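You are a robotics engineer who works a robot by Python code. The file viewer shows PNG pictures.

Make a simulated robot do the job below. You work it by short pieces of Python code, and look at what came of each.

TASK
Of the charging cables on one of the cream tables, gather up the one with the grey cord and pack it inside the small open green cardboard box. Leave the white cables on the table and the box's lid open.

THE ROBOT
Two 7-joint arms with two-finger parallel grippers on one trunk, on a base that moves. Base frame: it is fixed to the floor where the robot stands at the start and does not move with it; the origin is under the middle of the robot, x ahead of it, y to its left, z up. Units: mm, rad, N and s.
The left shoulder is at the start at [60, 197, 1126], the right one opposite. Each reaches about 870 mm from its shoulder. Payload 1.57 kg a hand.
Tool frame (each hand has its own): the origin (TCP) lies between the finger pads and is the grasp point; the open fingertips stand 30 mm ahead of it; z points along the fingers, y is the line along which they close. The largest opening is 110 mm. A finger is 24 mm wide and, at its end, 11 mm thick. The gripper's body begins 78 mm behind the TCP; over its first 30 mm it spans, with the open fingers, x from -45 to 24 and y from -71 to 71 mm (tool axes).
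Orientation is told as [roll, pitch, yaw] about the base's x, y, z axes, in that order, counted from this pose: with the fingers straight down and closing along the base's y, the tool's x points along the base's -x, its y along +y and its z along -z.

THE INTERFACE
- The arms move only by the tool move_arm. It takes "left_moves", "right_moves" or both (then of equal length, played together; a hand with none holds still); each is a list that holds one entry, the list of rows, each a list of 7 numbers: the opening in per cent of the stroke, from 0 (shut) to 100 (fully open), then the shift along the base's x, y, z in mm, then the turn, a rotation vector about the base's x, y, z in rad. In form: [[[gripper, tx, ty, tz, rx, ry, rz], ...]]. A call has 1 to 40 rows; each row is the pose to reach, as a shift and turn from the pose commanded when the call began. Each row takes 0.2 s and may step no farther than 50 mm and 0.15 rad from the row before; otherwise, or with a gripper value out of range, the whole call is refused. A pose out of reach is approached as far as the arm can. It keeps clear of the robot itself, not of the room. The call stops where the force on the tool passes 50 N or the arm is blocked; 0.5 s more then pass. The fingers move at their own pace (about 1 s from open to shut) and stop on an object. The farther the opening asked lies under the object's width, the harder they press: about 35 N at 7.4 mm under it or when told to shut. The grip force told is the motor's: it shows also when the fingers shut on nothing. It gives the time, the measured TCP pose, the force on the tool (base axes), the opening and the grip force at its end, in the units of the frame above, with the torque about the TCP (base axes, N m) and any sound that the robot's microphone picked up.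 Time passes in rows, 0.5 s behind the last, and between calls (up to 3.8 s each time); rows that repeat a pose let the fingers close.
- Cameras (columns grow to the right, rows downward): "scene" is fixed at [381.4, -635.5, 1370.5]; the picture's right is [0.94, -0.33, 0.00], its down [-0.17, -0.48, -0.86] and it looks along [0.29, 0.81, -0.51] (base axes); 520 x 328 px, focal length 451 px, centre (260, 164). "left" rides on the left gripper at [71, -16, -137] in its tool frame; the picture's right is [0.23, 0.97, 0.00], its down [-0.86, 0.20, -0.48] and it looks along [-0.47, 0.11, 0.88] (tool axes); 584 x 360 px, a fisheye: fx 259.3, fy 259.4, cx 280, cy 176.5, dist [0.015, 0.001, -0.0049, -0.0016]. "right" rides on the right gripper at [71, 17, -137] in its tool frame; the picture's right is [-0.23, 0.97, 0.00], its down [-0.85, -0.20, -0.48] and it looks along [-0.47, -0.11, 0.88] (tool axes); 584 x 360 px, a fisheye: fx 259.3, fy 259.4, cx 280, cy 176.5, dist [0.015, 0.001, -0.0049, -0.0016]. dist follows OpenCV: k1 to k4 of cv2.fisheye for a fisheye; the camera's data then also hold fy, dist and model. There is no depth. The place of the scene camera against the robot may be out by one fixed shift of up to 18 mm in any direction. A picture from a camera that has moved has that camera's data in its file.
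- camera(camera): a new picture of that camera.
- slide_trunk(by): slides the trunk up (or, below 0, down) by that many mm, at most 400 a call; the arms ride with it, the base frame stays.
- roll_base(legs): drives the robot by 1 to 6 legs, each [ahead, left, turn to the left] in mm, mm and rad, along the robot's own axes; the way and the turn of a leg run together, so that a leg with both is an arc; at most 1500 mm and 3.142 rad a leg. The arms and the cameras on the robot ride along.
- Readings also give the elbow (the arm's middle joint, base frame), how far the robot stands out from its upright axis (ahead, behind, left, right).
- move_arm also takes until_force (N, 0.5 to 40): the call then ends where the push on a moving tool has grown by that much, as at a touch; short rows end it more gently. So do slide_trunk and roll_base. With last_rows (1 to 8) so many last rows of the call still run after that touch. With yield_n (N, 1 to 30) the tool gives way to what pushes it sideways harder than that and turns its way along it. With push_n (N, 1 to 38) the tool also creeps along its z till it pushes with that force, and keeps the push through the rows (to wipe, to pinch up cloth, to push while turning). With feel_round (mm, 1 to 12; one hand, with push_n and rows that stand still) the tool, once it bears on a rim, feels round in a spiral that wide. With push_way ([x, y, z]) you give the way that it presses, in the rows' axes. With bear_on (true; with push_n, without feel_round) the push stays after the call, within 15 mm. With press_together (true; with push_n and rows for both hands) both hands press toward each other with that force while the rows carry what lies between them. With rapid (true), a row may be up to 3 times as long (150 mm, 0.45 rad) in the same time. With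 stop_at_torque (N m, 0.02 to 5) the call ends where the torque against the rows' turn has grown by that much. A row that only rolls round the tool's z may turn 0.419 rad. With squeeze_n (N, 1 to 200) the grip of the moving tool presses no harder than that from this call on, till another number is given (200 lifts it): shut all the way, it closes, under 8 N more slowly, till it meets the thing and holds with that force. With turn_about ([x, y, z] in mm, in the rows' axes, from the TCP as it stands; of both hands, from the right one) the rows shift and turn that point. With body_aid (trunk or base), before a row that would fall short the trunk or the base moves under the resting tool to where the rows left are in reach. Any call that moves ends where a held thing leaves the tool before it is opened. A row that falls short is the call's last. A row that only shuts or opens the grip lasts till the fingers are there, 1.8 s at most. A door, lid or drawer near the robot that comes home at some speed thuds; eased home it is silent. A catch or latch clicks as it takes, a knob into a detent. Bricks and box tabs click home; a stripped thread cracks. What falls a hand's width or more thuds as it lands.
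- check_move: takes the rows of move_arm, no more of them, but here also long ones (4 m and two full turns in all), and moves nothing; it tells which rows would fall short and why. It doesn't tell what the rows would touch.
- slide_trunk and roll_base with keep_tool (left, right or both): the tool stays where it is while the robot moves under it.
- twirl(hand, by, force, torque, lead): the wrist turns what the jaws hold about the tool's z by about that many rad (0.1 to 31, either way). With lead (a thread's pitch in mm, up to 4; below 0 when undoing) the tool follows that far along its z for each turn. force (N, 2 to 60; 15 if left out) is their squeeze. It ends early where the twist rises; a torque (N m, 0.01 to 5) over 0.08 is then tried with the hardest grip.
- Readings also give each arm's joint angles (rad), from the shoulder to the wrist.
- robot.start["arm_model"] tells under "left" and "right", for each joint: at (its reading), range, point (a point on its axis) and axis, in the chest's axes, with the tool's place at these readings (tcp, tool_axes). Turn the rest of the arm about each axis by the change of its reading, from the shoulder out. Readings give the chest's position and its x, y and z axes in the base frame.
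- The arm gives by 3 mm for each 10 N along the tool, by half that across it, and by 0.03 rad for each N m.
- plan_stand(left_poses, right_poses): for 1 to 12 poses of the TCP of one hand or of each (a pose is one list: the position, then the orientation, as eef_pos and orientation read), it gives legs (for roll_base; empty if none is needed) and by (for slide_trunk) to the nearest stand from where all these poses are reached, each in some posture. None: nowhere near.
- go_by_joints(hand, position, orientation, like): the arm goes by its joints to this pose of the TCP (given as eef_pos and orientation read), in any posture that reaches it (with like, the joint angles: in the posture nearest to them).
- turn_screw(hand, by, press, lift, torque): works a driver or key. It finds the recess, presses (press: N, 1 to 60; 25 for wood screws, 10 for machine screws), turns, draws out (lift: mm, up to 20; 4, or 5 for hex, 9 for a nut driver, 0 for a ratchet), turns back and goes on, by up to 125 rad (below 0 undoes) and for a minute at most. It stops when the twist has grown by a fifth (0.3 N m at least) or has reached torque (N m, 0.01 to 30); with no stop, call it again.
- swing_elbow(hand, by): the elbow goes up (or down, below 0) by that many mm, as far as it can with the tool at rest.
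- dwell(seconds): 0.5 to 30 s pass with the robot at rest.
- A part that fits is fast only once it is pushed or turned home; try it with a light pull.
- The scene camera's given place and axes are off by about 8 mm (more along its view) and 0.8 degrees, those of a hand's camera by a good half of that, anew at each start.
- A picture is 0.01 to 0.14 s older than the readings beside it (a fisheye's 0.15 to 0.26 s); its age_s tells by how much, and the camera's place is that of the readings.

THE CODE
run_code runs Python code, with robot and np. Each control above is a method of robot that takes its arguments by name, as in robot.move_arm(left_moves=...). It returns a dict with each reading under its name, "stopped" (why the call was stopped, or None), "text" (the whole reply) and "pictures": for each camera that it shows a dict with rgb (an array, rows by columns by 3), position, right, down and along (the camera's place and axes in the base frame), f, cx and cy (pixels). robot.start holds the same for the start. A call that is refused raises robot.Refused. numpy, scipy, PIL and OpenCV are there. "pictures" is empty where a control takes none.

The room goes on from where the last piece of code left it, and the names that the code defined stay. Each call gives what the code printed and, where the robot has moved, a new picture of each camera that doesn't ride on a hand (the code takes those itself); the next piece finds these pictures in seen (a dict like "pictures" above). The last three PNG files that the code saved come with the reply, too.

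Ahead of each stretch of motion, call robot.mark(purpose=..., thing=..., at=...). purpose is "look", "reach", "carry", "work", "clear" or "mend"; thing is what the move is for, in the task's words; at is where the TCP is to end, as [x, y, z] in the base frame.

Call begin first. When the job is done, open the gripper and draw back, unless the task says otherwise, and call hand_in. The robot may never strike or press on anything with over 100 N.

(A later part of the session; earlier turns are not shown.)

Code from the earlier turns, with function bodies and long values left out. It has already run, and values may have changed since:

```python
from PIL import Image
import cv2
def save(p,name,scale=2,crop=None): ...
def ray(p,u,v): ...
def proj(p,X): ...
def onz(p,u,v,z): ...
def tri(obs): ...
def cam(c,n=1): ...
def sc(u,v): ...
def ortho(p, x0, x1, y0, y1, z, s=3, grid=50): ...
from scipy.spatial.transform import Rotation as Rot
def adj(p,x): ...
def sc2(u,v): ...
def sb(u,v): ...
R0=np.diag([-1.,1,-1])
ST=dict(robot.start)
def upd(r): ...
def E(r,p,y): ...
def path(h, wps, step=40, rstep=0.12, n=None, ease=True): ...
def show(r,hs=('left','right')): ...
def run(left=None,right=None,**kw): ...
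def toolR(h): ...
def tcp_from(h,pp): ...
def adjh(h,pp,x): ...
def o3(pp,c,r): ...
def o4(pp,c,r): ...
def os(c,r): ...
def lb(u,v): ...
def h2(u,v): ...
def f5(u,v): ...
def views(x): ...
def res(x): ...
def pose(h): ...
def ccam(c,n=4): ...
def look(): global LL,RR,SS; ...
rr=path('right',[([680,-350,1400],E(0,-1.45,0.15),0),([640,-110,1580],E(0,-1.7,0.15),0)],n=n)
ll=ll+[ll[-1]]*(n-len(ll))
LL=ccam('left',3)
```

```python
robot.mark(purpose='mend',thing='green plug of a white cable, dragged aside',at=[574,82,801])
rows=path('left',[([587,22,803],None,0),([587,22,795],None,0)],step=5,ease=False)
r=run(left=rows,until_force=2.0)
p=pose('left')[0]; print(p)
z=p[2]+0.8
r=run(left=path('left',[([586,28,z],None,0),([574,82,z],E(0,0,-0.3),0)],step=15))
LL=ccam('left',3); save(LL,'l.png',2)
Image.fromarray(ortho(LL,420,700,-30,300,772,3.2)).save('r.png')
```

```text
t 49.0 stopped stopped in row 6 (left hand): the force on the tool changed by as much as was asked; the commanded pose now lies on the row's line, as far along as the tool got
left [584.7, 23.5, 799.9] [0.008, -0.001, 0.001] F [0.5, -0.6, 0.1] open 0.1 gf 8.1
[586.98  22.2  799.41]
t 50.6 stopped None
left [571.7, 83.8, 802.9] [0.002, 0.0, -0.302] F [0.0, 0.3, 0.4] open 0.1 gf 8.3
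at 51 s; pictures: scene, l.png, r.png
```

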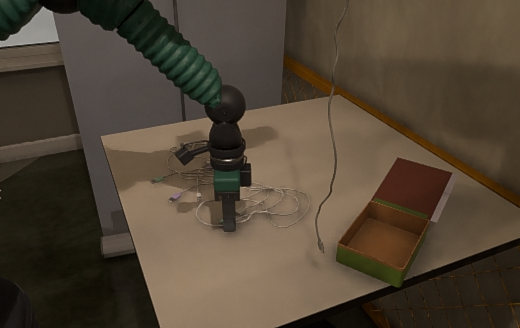

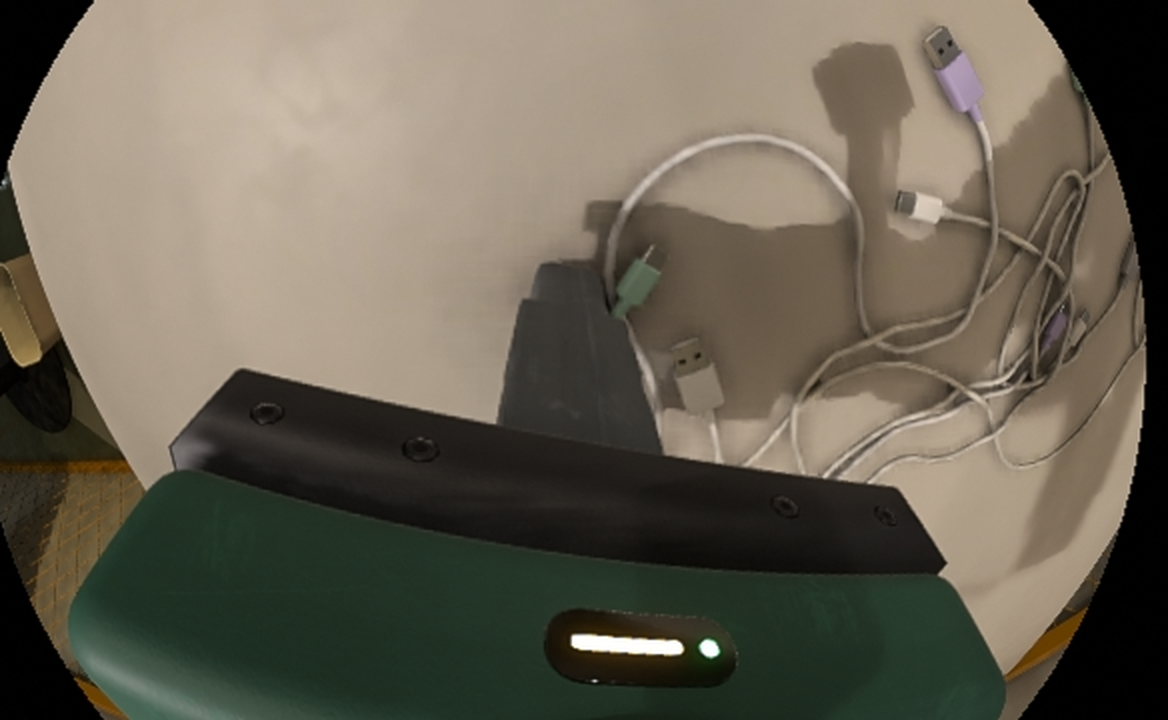

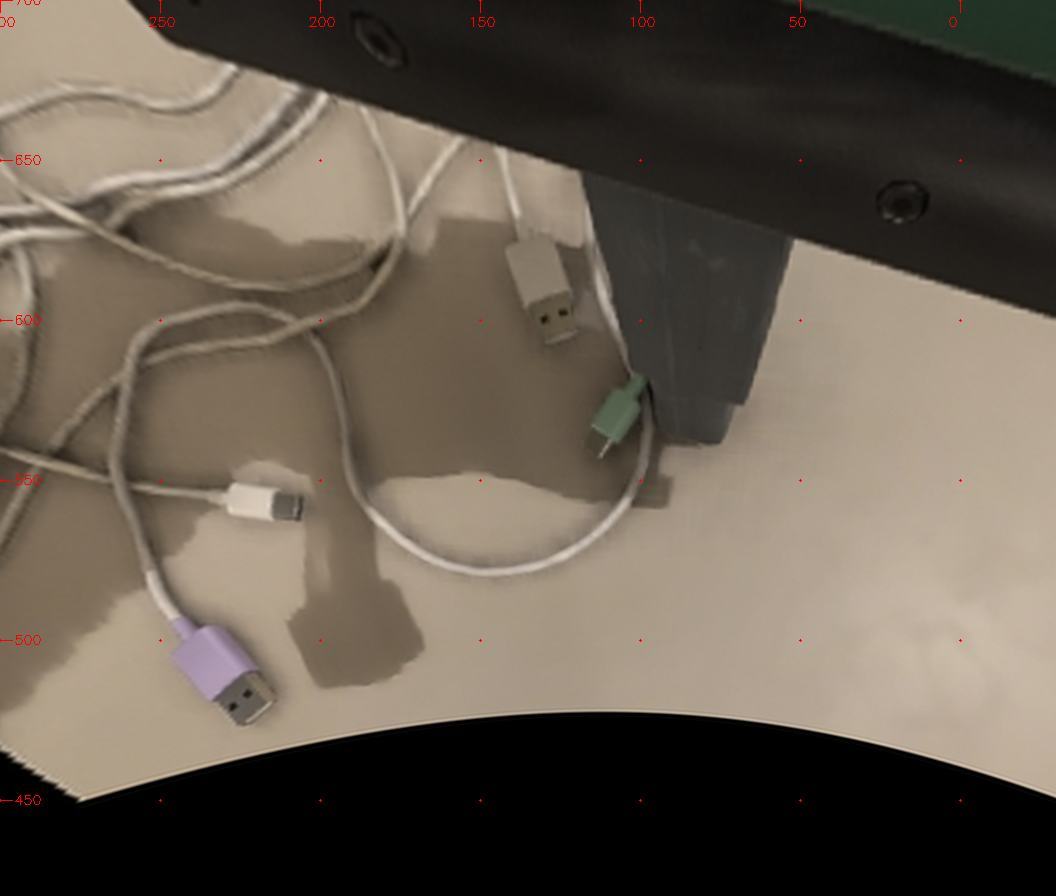

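```python
robot.mark(purpose='clear',thing='white cables',at=[550,150,1010])
n=11
ll=path('left',[([572,78,830],None,5),([550,150,1010],E(0,-0.7,-0.98),100)],n=n)
rr=path('right',[([648,-88,1622],E(0,-1.72,0.15),0)],n=n)
print(robot.check_move(left_moves=[ll],right_moves=[rr])['text'])
r=run(left=ll,right=rr); print(r['stands out'])
LL=ccam('left',1); SS=ccam('scene',1); save(LL,'l.png',2); save(SS,'s.png',2.5)
```

```text
every row is in reach
t 54.1 stopped None
left [549.7, 150.7, 1009.6] [-0.002, -0.696, -0.977] F [0.1, 0.3, 0.9] open 110.1 gf 0.1
right [644.4, -89.6, 1620.9] [3.135, -1.42, -2.983] F [0.4, -0.6, -0.1] open 14.5 gf 21.1
[678.0, 289.0, 426.0, 287.0]
at 54 s; pictures: scene, l.png, s.png
```

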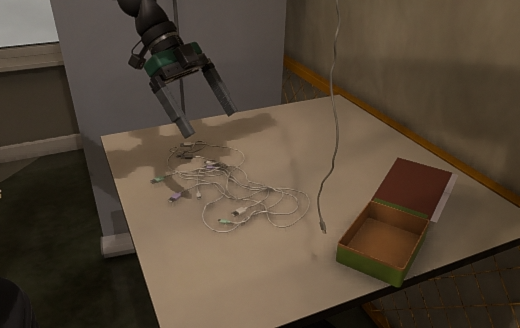

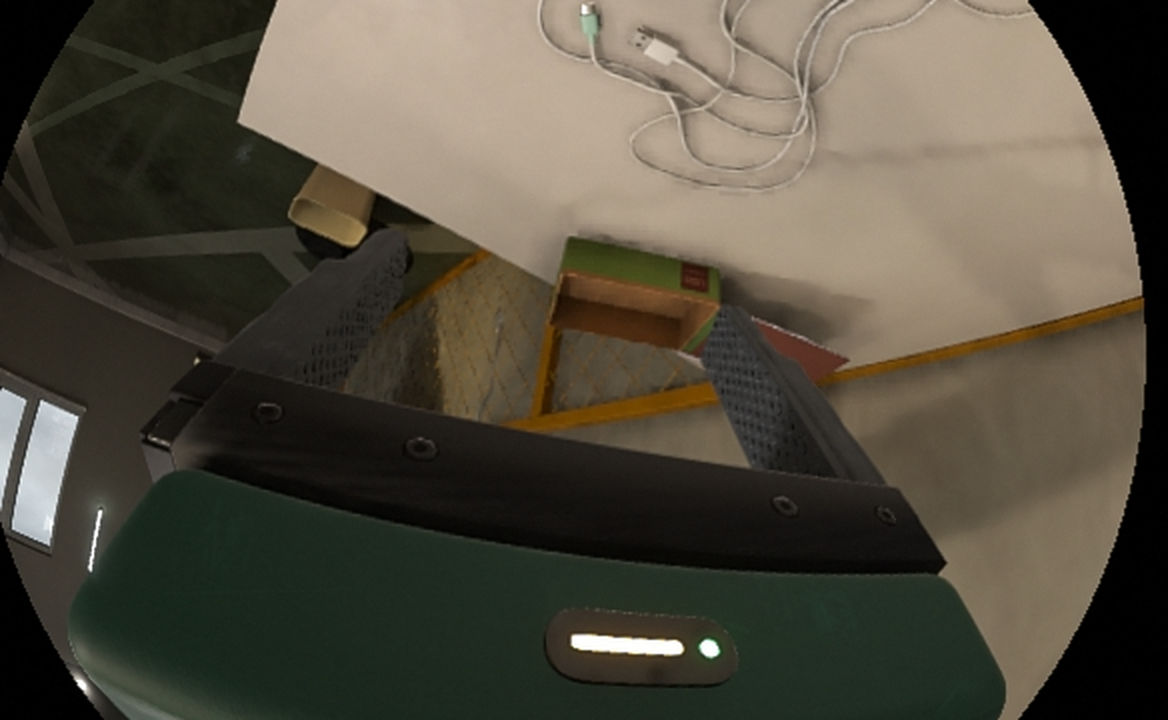

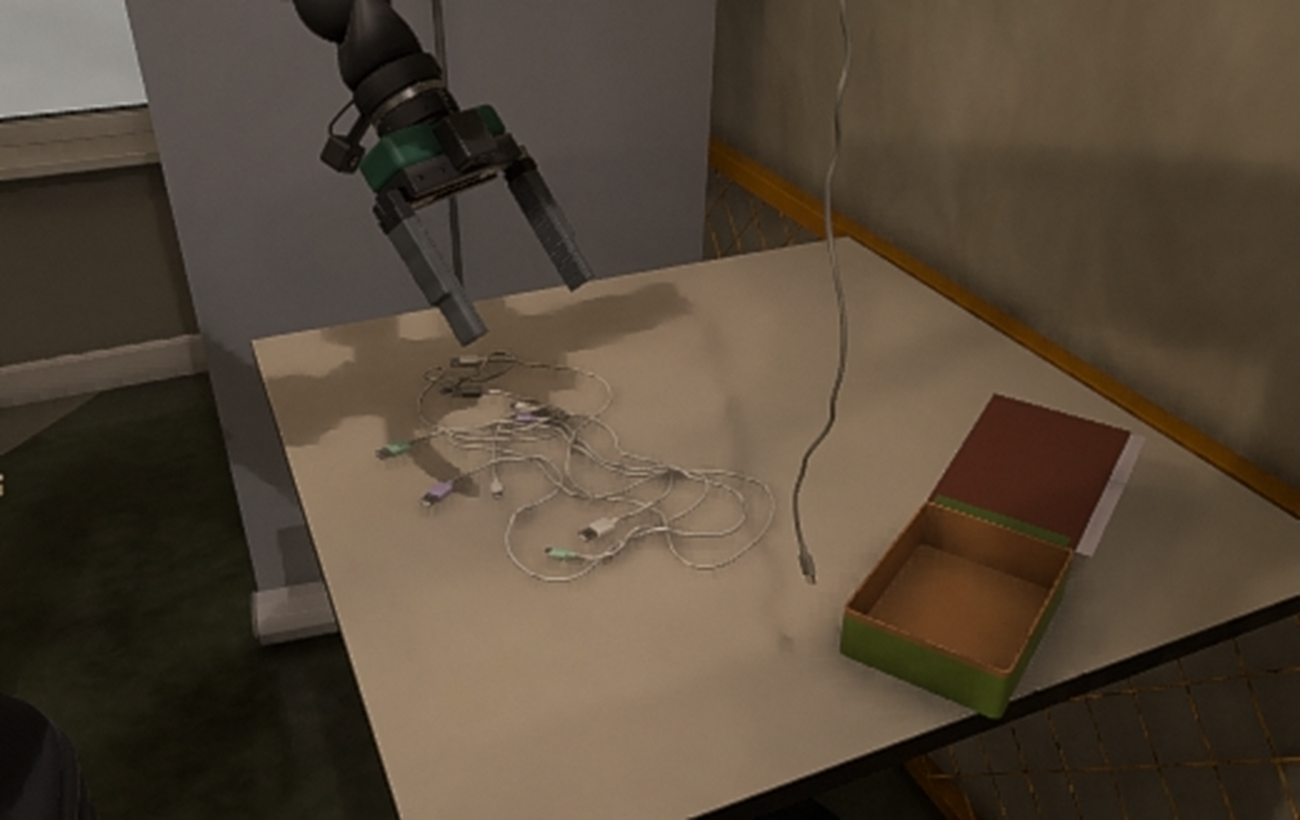

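```python
def s25(u,v): return ((u+.5)/2.5-.5,(v+.5)/2.5-.5)
o,d=ray(SS,*s25(813,583)); e=o+d*(-85-o[1])/d[1]; print('end',e,proj(LL,e)*2)
for n,l,s in [('A',(562,271),(92,688)),('B',(551,324),(545,880)),('C',(682,351),(732,525)),('D',(718,304),(322,390))]:
    print(n,tri([(LL,*h2(*l)),(SS,*sb(*s))]))
if e[2]>830:
    robot.mark(purpose='carry',thing='grey cable',at=[808,-88,1622])
    r=upd(robot.roll_base(legs=[[160,0,0]])); show(r); print(r['robot x, y, heading'])
    LL=ccam('left',1); SS=ccam('scene',1); save(LL,'l.png',2); save(SS,'s.png',2.5)
```

```text
end [708.06 -85.   845.72] [530.6  289.88]
A (array([738.26, -81.55, 810.29]), [0.8, 0.8])
B (array([ 813.53, -178.9 ,  808.44]), [1.9, 1.9])
C (array([944.17, -79.49, 810.99]), [1.5, 1.5])
D (array([868.32,  15.97, 809.93]), [0.8, 0.8])
t 56.4 stopped None
left [712.5, 153.6, 1010.1] [-0.003, -0.696, -0.973] F [-0.6, -0.1, 0.8] open 110.1 gf 0.0
right [809.1, -87.3, 1622.4] [3.138, -1.417, -2.984] F [0.0, 0.0, 0.3] open 14.5 gf 20.9
[164.6, -3.8, -0.001]
at 57 s; pictures: scene, l.png, s.png
```

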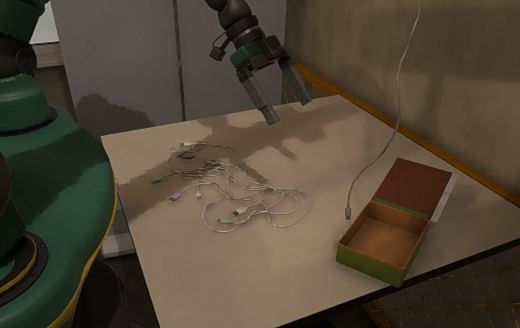

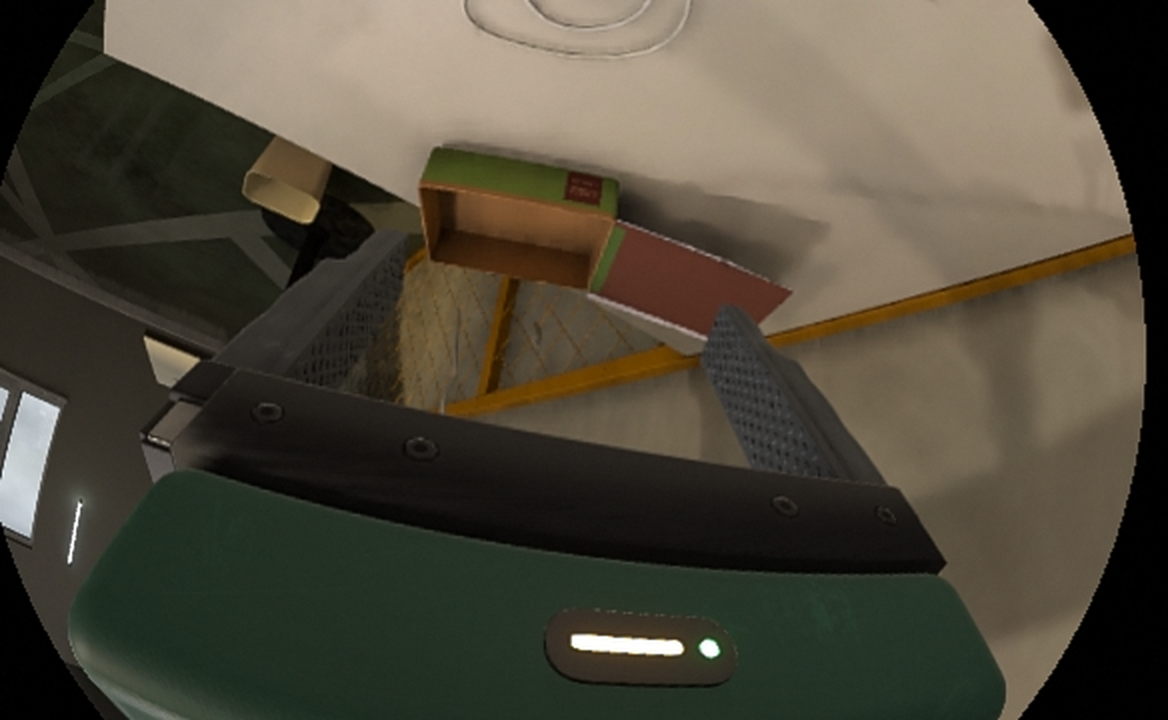

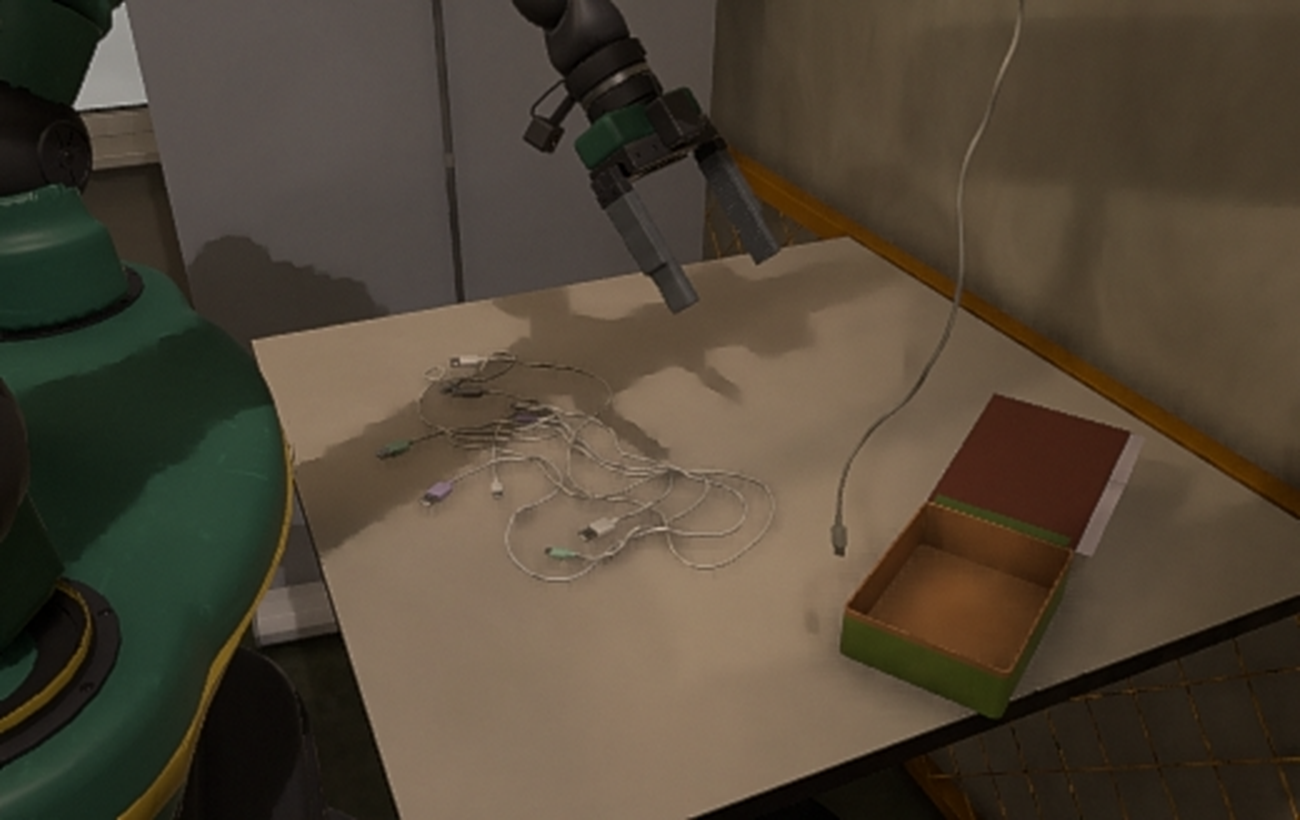

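```python
ims=[]
for i in range(4):
    q=ccam('scene',1); ims.append(q['rgb'][100:300,300:480])
Image.fromarray(cv2.resize(np.hstack(ims),None,fx=2,fy=2,interpolation=cv2.INTER_CUBIC)).save('a.png')
LL=ccam('left',1); SS=ccam('scene',1); save(LL,'l.png',6,(190,60,370,220)); save(SS,'s.png',5,(300,100,480,300))
```

```text
at 63 s; pictures: a.png, l.png, s.png
```

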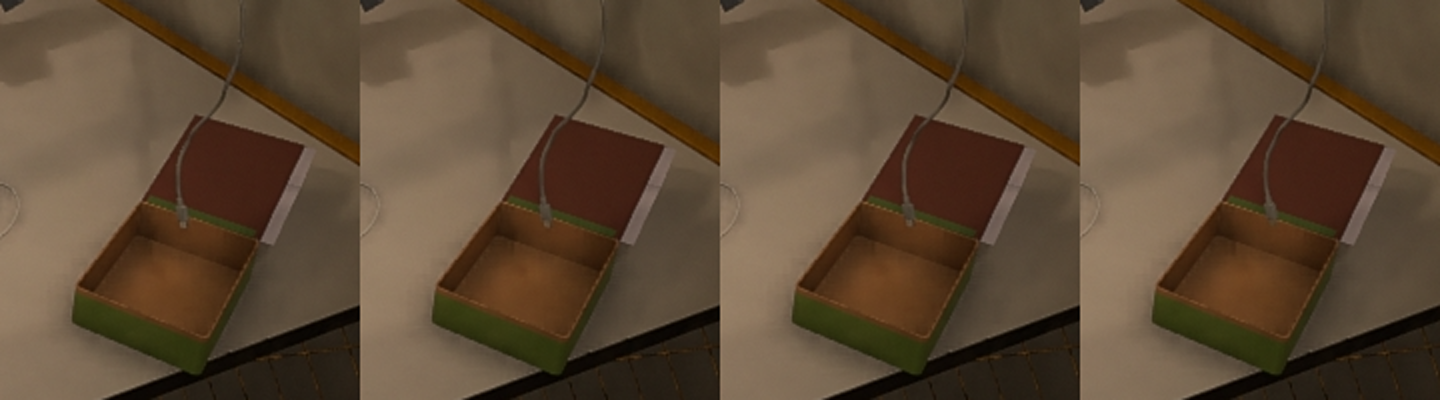

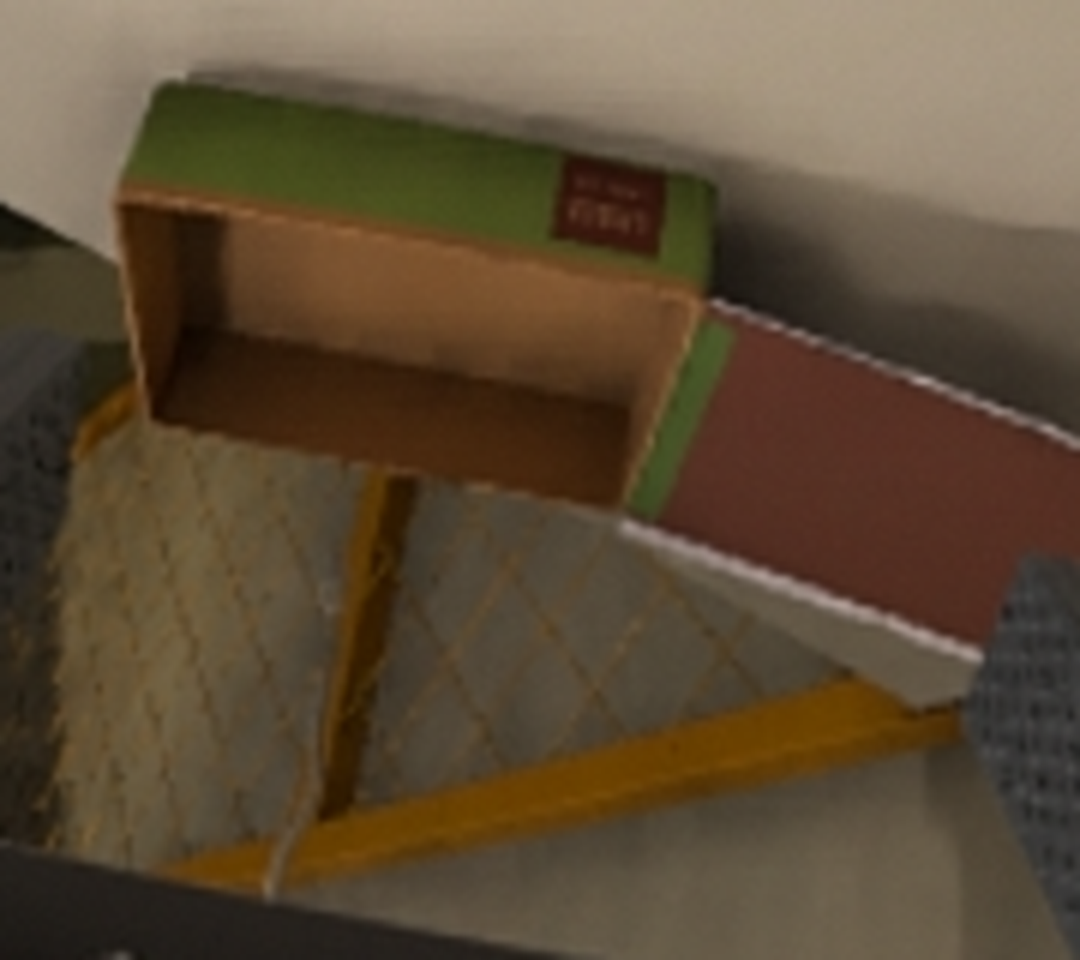

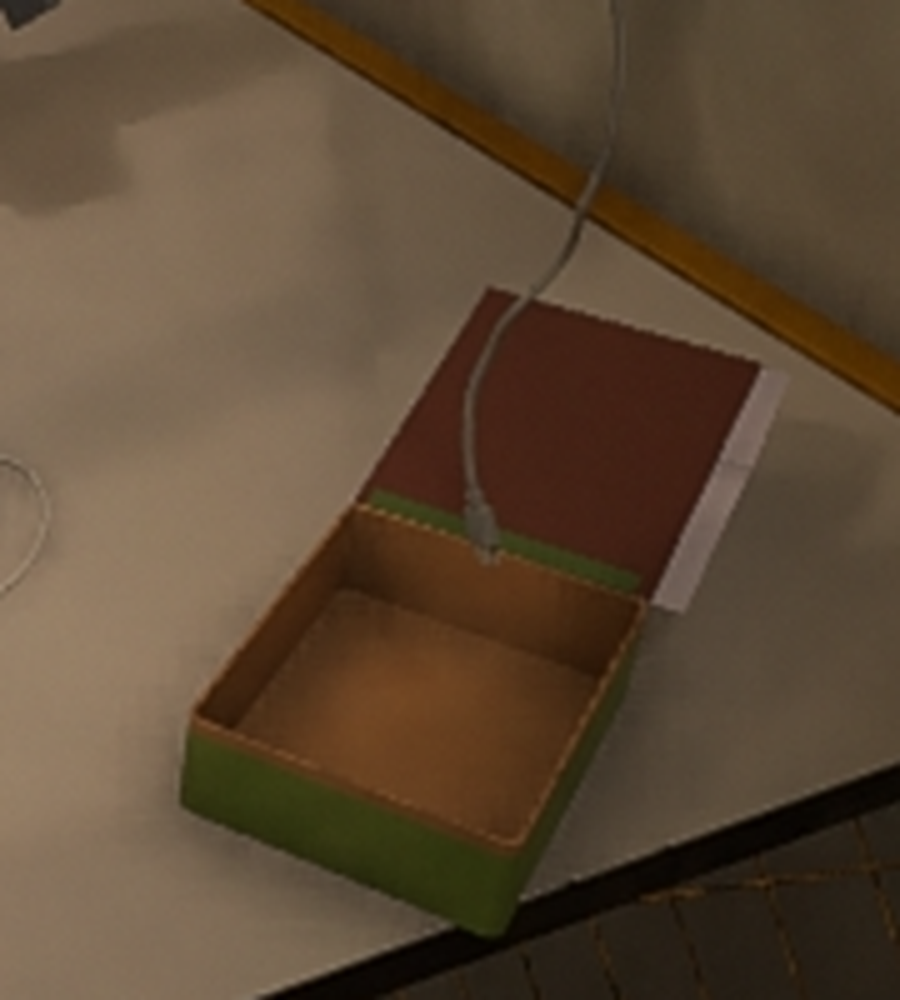

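```python
def lc(u,v): return (190+(u+.5)/6-.5,60+(v+.5)/6-.5)
def s5(u,v): return (300+(u+.5)/5-.5,100+(v+.5)/5-.5)
B=[]
for n,l,s in [('A',(119,197),(92,688)),('B',(150,420),(545,880)),('C',(620,510),(732,525)),('D',(703,297),(322,390))]:
    X,e=tri([(LL,*lc(*l)),(SS,*sb(*s))]); B.append(X); print(n,X,e)
B=np.array(B); BC=B.mean(0); ua=(B[3]+B[2]-B[0]-B[1]); ua[2]=0; ua/=np.linalg.norm(ua); ub=np.array([-ua[1],ua[0],0]); print(BC,ua,ub)
print(tri([(LL,*lc(329,600)),(SS,*s5(475,525))]))
p,rt=pose('right'); print(p,p+rt.as_matrix()@R0@np.array([0,0,27]))
def look2(n=3):
    global LL,RR,SS
    LL=ccam('left',n); RR=ccam('right',n); SS=ccam('scene',n)
    g=lambda a:(255*(a/255.)**0.7).astype(np.uint8)
    Image.fromarray(g(LL['rgb'][60:220,190:370])).resize((1080,960),Image.LANCZOS).save('l.png')
    Image.fromarray(g(SS['rgb'][100:300,300:480])).resize((900,1000),Image.LANCZOS).save('s.png')
look2(4)
```

```text
A [738.25 -81.52 810.47] [0.8, 0.8]
B [ 810.41 -180.77  808.47] [0.6, 0.6]
C [941.43 -81.11 809.9 ] [1.3, 1.3]
D [868.58  17.13 808.51] [1.5, 1.5]
[839.66 -81.57 809.34] [0.8 0.6 0. ] [-0.6  0.8  0. ]
(array([842.1 , -94.4 , 883.08]), [2.0, 2.0])
[ 811.16  -86.73 1620.39] [ 837.54  -82.61 1624.42]
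at 63 s; pictures: l.png, s.png
```

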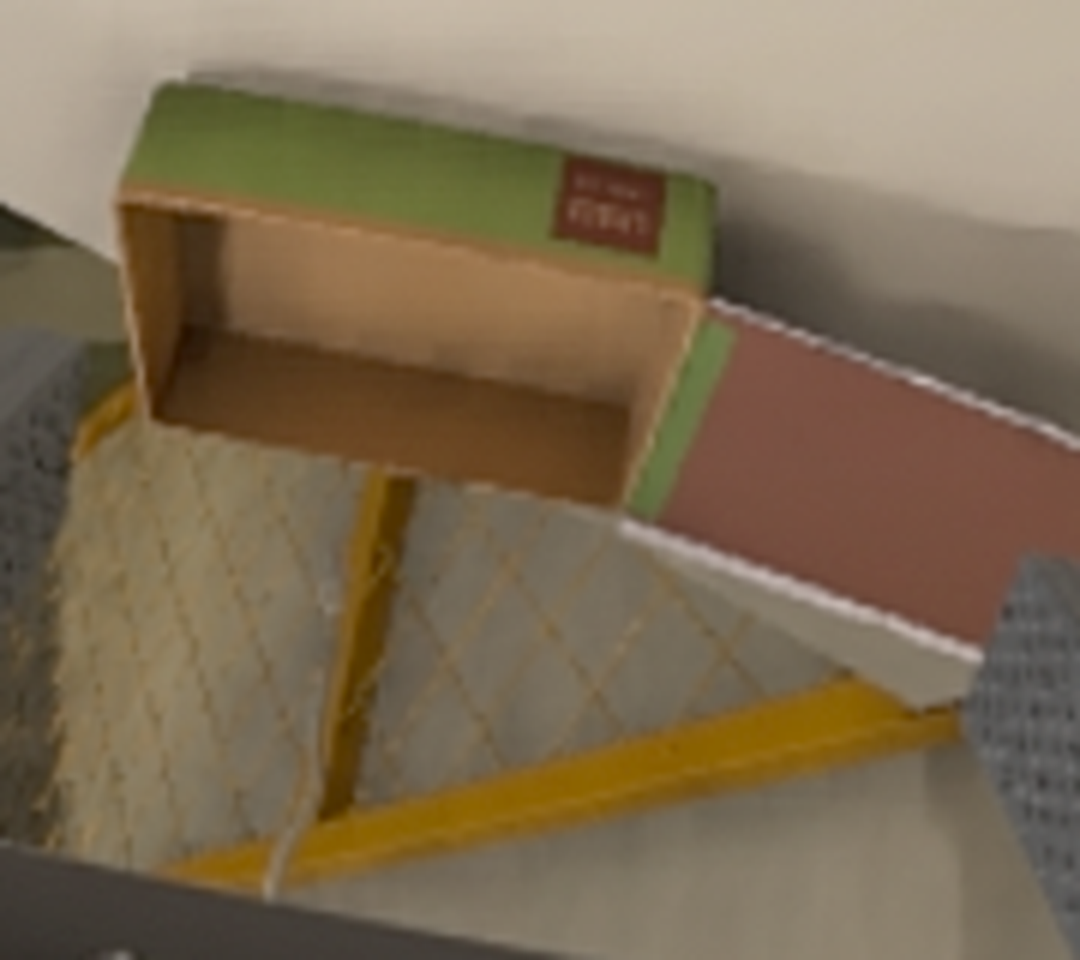

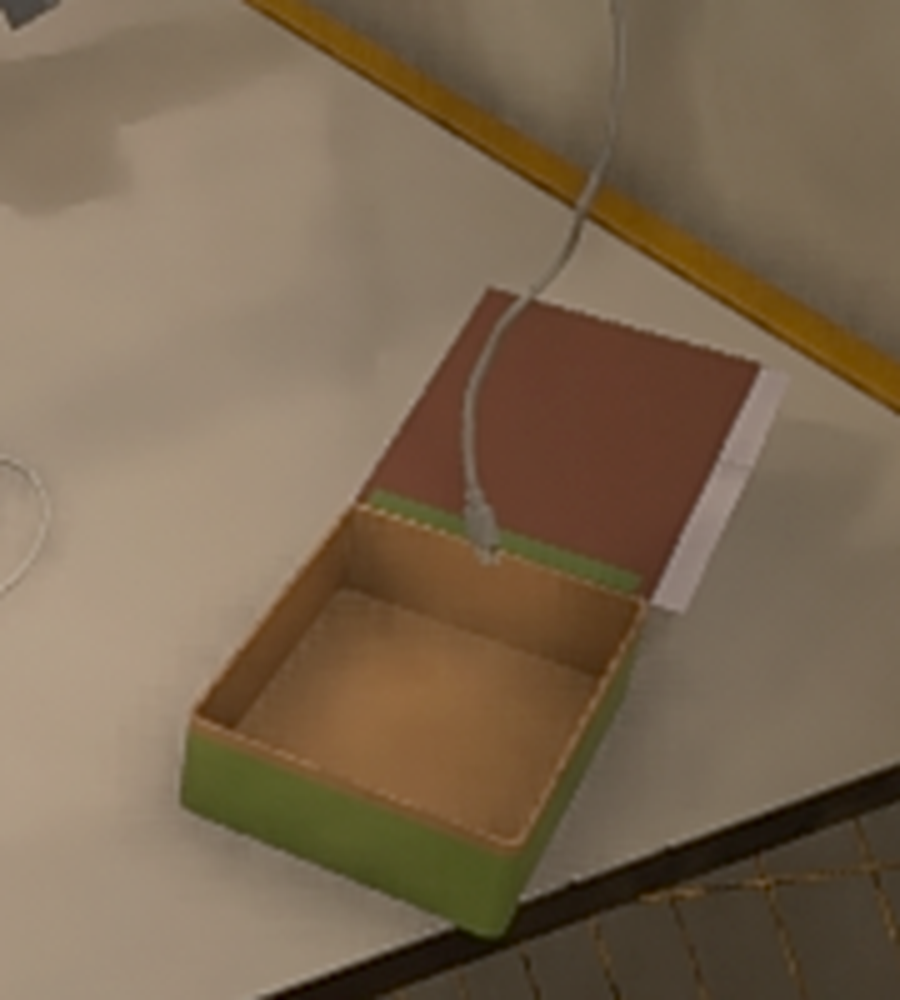

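```python
def G(p,rot,g=0): return (np.array(p,float)-rot.as_matrix()@R0@np.array([0,0,27]),rot,g)
robot.mark(purpose='carry',thing='grey cable into the green box',at=[830,-82,810])
rr=path('right',[G([858,-78,1535],E(0,-1.65,0.15)),G([848,-76,1430],E(0,-1.57,0.15))],step=22)
print(len(rr),robot.check_move(right_moves=[rr])['text'])
r=run(right=rr); look2()
```

```text
11 every row is in reach
t 66.0 stopped None
right [819.0, -79.8, 1432.2] [2.16, -1.566, -2.009] F [0.4, -0.3, -0.7] open 14.5 gf 21.0
at 68 s; pictures: scene, l.png, s.png
```

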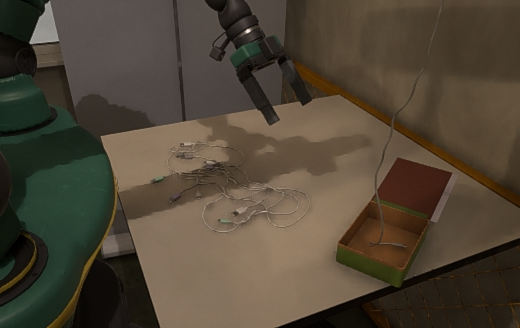

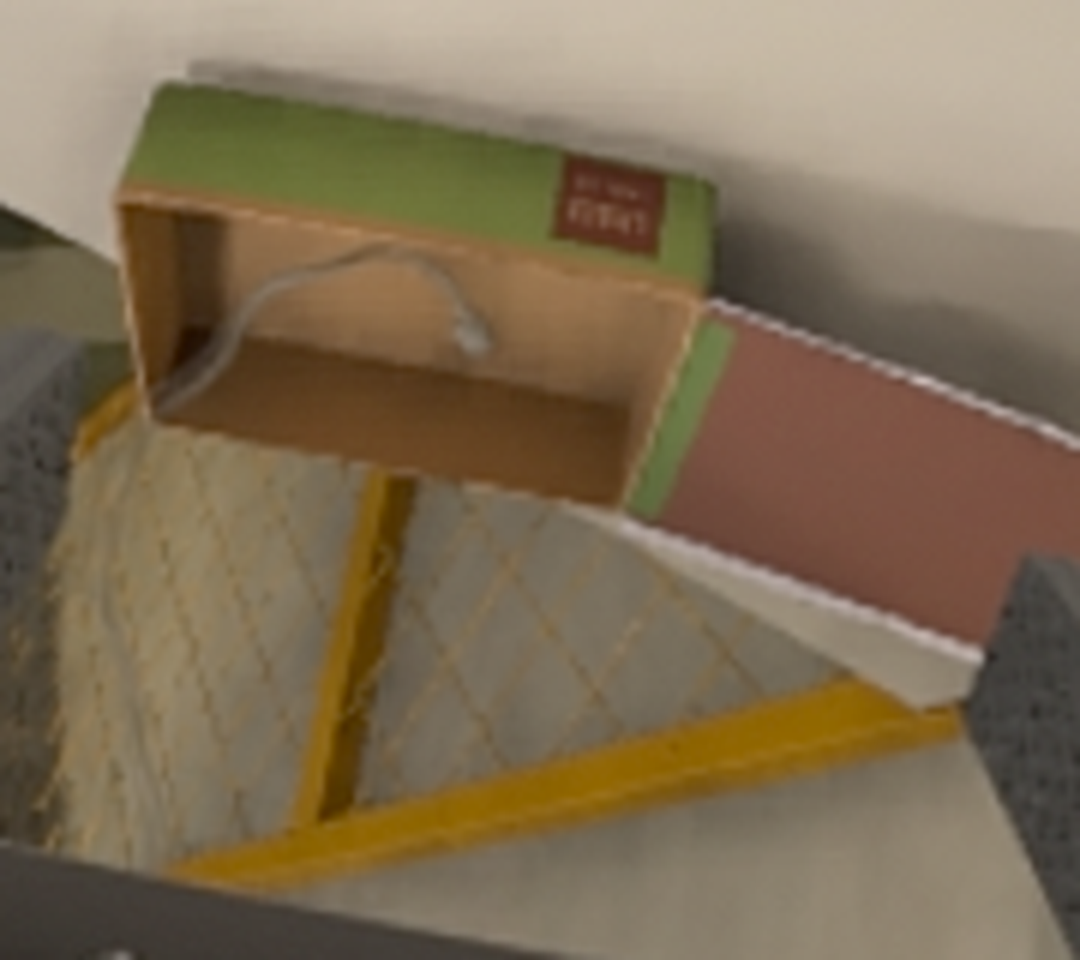

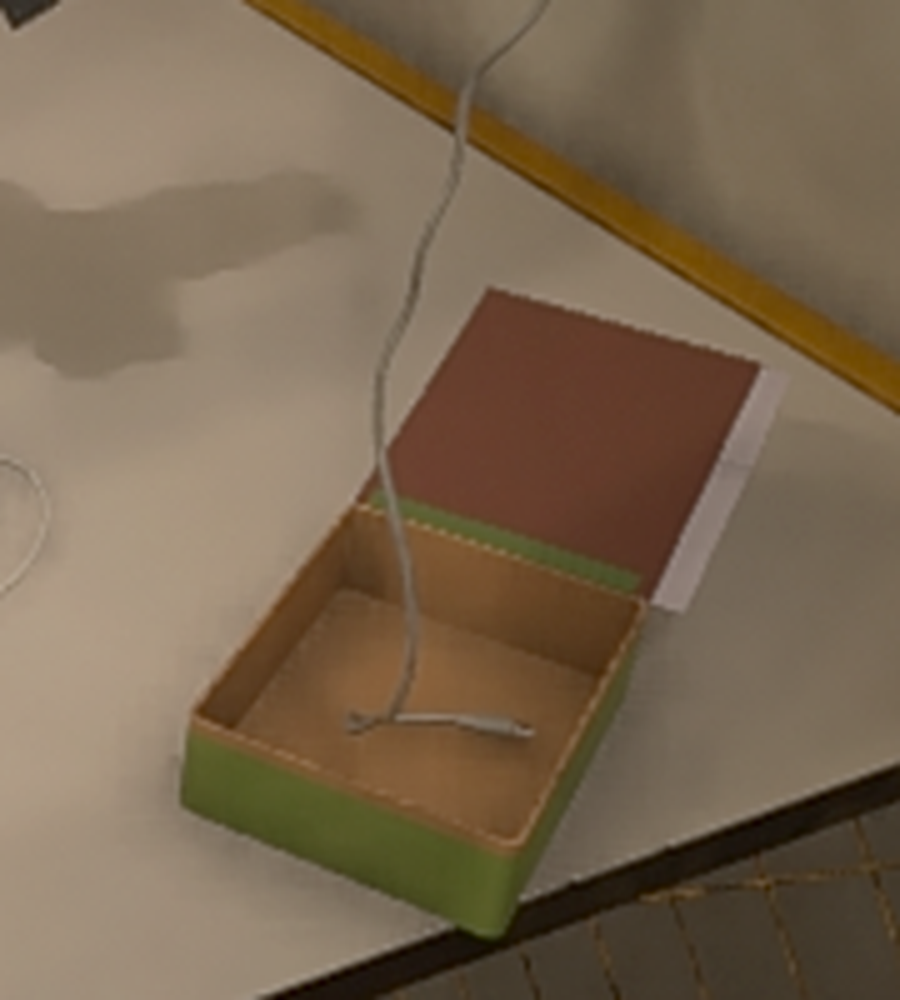

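```python
def dens(pl,ds=6):
    pl=np.array(pl,float); s=np.r_[0,np.cumsum(np.linalg.norm(np.diff(pl,axis=0),axis=1))]
    t=np.linspace(0,s[-1],int(s[-1]/ds)+2); return np.c_[np.interp(t,s,pl[:,0]),np.interp(t,s,pl[:,1])]
def box(X): X=np.array(X); return np.stack([(X-BC)@ua,(X-BC)@ub,X[...,2]],-1)
def stereo(lp,sp,every=20):
    a=dens(lp); b=dens(sp)
    da=np.array([ray(LL,*lc(*u))[1] for u in a]); db=np.array([ray(SS,*s5(*u))[1] for u in b])
    w=LL['position']-SS['position']; N=np.cross(da[:,None],db[None]); D=np.abs(N@w)/np.linalg.norm(N,axis=2)
    C=np.full((len(a)+1,len(b)+1),1e9); C[0,0]=0
    for i in range(len(a)):
        for j in range(len(b)): C[i+1,j+1]=D[i,j]+min(C[i,j],C[i,j+1]+.7,C[i+1,j]+.7)
    c=[(C[len(a),j]/(len(a)+j),len(a),j) for j in range(1,len(b)+1)]+[(C[i,len(b)]/(len(b)+i),i,len(b)) for i in range(1,len(a)+1)]
    _,i,j=min(c); out=[]
    while i>0 and j>0:
        out.append(np.r_[tri([(LL,*lc(*a[i-1])),(SS,*s5(*b[j-1]))])[0],D[i-1,j-1]])
        _,i,j=min((C[i-1,j-1],i-1,j-1),(C[i-1,j]+.7,i-1,j),(C[i,j-1]+.7,i,j-1))
    out=np.array(out[::-1]); last=None
    for o in out:
        if last is None or np.linalg.norm(o[:3]-last)>every: print(np.round(o[:3]),'box',np.round(box(o[:3])[:2]),round(o[3],1)); last=o[:3]
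stereo([(482,355),(455,300),(420,258),(385,251),(330,268),(280,283),(245,310),(215,365),(165,410),(125,470),(108,540),(110,630),(135,700),(155,800),(175,860)],
       [(533,733),(470,721),(400,717),(360,716),(348,724),(360,727),(395,712),(412,660),(410,590),(392,510),(378,420),(383,365),(410,310),(422,250),(455,180),(465,90),(545,0)])
```

```text
[883. -98. 773.] box [ 25. -40.] 1.7
[865. -86. 775.] box [ 18. -19.] 0.1
[846. -77. 775.] box [ 8. -0.] 0.8
[825. -72. 778.] box [-6. 16.] 0.5
[810. -82. 788.] box [-24.  17.] 0.7
[799. -96. 800.] box [-41.  13.] 1.8
[ 796. -111.  814.] box [-52.   3.] 1.0
[ 793. -125.  831.] box [-63.  -6.] 0.6
[ 789. -135.  849.] box [-73. -12.] 0.5
[ 789. -137.  871.] box [-74. -13.] 0.1
[ 789. -129.  891.] box [-69.  -8.] 0.5
[ 789. -119.  908.] box [-63.   1.] 0.6
[ 790. -105.  925.] box [-53.  12.] 0.2
[793. -93. 941.] box [-44.  19.] 0.3
[799. -86. 960.] box [-36.  21.] 0.2
[808. -82. 977.] box [-26.  19.] 0.4
at 68 s; pictures: none, as the robot has not moved
```

```python
def W(a,b,z): p=BC+a*ua+b*ub; p[2]=z; return p
rr=path('right',[G(W(28,14,1390),E(0,-1.55,0.17)),G(W(25,28,1340),E(0,-1.52,0.2))],step=20)
r=run(right=rr); look2()
```

```text
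t 70.0 stopped None
right [812.9, -48.4, 1340.4] [-0.086, -1.514, 0.284] F [-0.3, -0.3, -0.2] open 14.5 gf 20.9
at 71 s; pictures: scene, l.png, s.png
```

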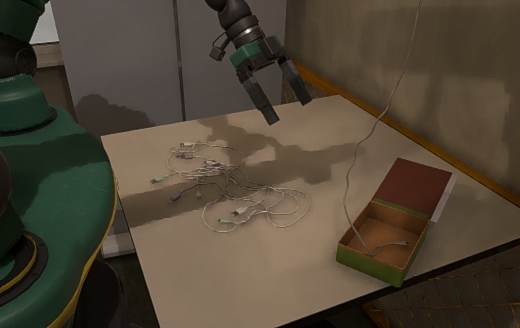

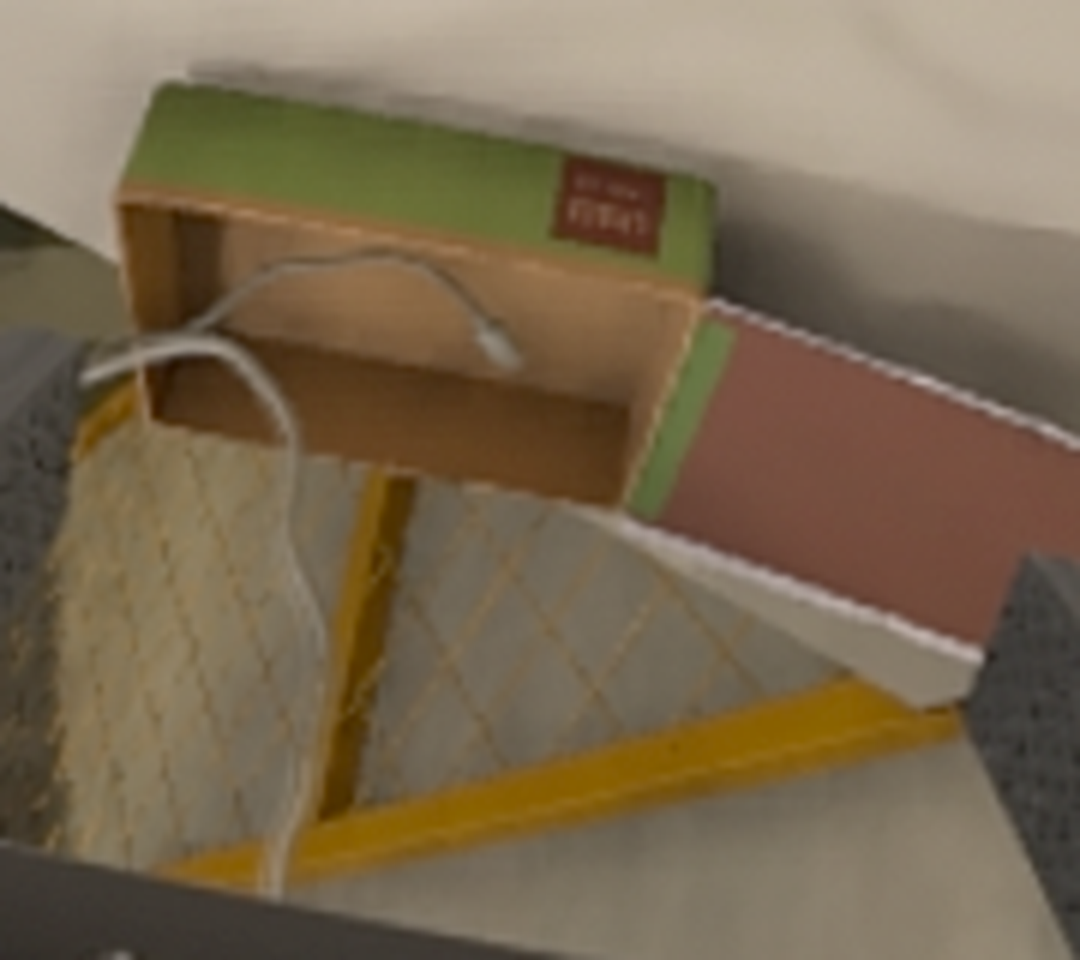

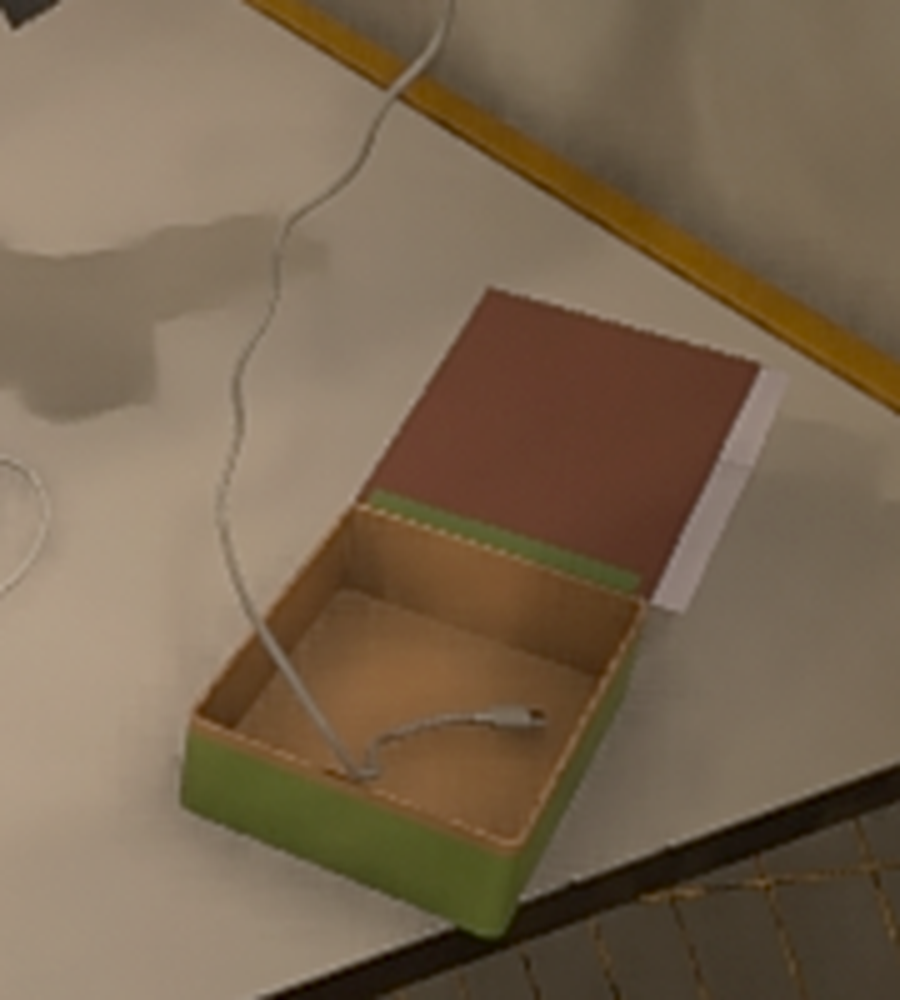

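```python
stereo([(520,368),(480,320),(430,272),(390,258),(330,264),(275,272),(230,300),(195,328),(140,352),(88,378),(140,355),(200,345),(245,365),(285,415),(295,470),(290,540),(318,610),(325,680),(305,780),(275,880)],
       [(547,717),(480,718),(430,724),(385,738),(372,755),(372,772),(360,777),(320,725),(275,655),(238,590),(222,520),(238,440),(238,380),(272,305),(285,225),(355,170),(385,105),(440,40)],15)
```

```text
[895. -92. 773.] box [ 38. -41.] 0.2
[879. -86. 773.] box [ 29. -28.] 0.2
[863. -82. 773.] box [ 18. -14.] 1.0
[846. -79. 772.] box [ 7. -2.] 0.1
[830. -81. 774.] box [-7.  7.] 0.7
[817. -90. 779.] box [-23.   6.] 0.1
[ 808. -101.  782.] box [-38.   3.] 0.6
[ 799. -113.  791.] box [-51.  -0.] 1.3
[ 792. -123.  802.] box [-63.  -4.] 0.4
[ 783. -132.  812.] box [-76.  -6.] 1.2
[ 773. -130.  824.] box [-83.   1.] 2.4
[ 764. -127.  837.] box [-88.   9.] 1.5
[ 760. -114.  845.] box [-83.  23.] 0.2
[760. -97. 848.] box [-73.  36.] 0.0
[762. -81. 850.] box [-62.  48.] 0.3
[763. -65. 855.] box [-51.  60.] 0.2
[766. -51. 860.] box [-40.  69.] 0.3
[771. -38. 869.] box [-28.  76.] 0.2
[778. -29. 880.] box [-17.  79.] 0.3
[782. -24. 895.] box [-11.  81.] 0.4
[782. -20. 911.] box [-8. 84.] 0.0
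[789. -17. 925.] box [-2. 82.] 0.3
[795. -15. 939.] box [ 5. 80.] 1.0
[797. -14. 955.] box [ 7. 79.] 0.7
[797. -15. 971.] box [ 7. 79.] 0.4
[801. -23. 983.] box [ 5. 70.] 0.5
at 71 s; pictures: none, as the robot has not moved
```

```python
def ET(p,y,spin): return E(0,p,y)*Rot.from_rotvec([0,0,spin])   # spin<0: clockwise from above
print(ST['right_joint angles'])
rr=path('right',[G(W(50,-45,1315),ET(-0.95,0.15,-0.9))],step=18,rstep=0.11)
print(len(rr),robot.check_move(right_moves=[rr])['text'])
r=run(right=rr); look2(); print(ST['right_joint angles']); save(RR,'r.png',1.5)
```

```text
[0.461, 0.11, 0.785, 1.859, -2.749, 0.347, 2.693]
12 every row is in reach
t 73.2 stopped None
right [883.3, -90.0, 1330.3] [0.831, -0.536, -0.992] F [-0.6, 0.6, -0.4] open 14.5 gf 20.9
[0.269, 0.522, 0.792, 0.991, -0.637, 0.831, 1.22]
at 73 s; pictures: scene, l.png, s.png, r.png
```

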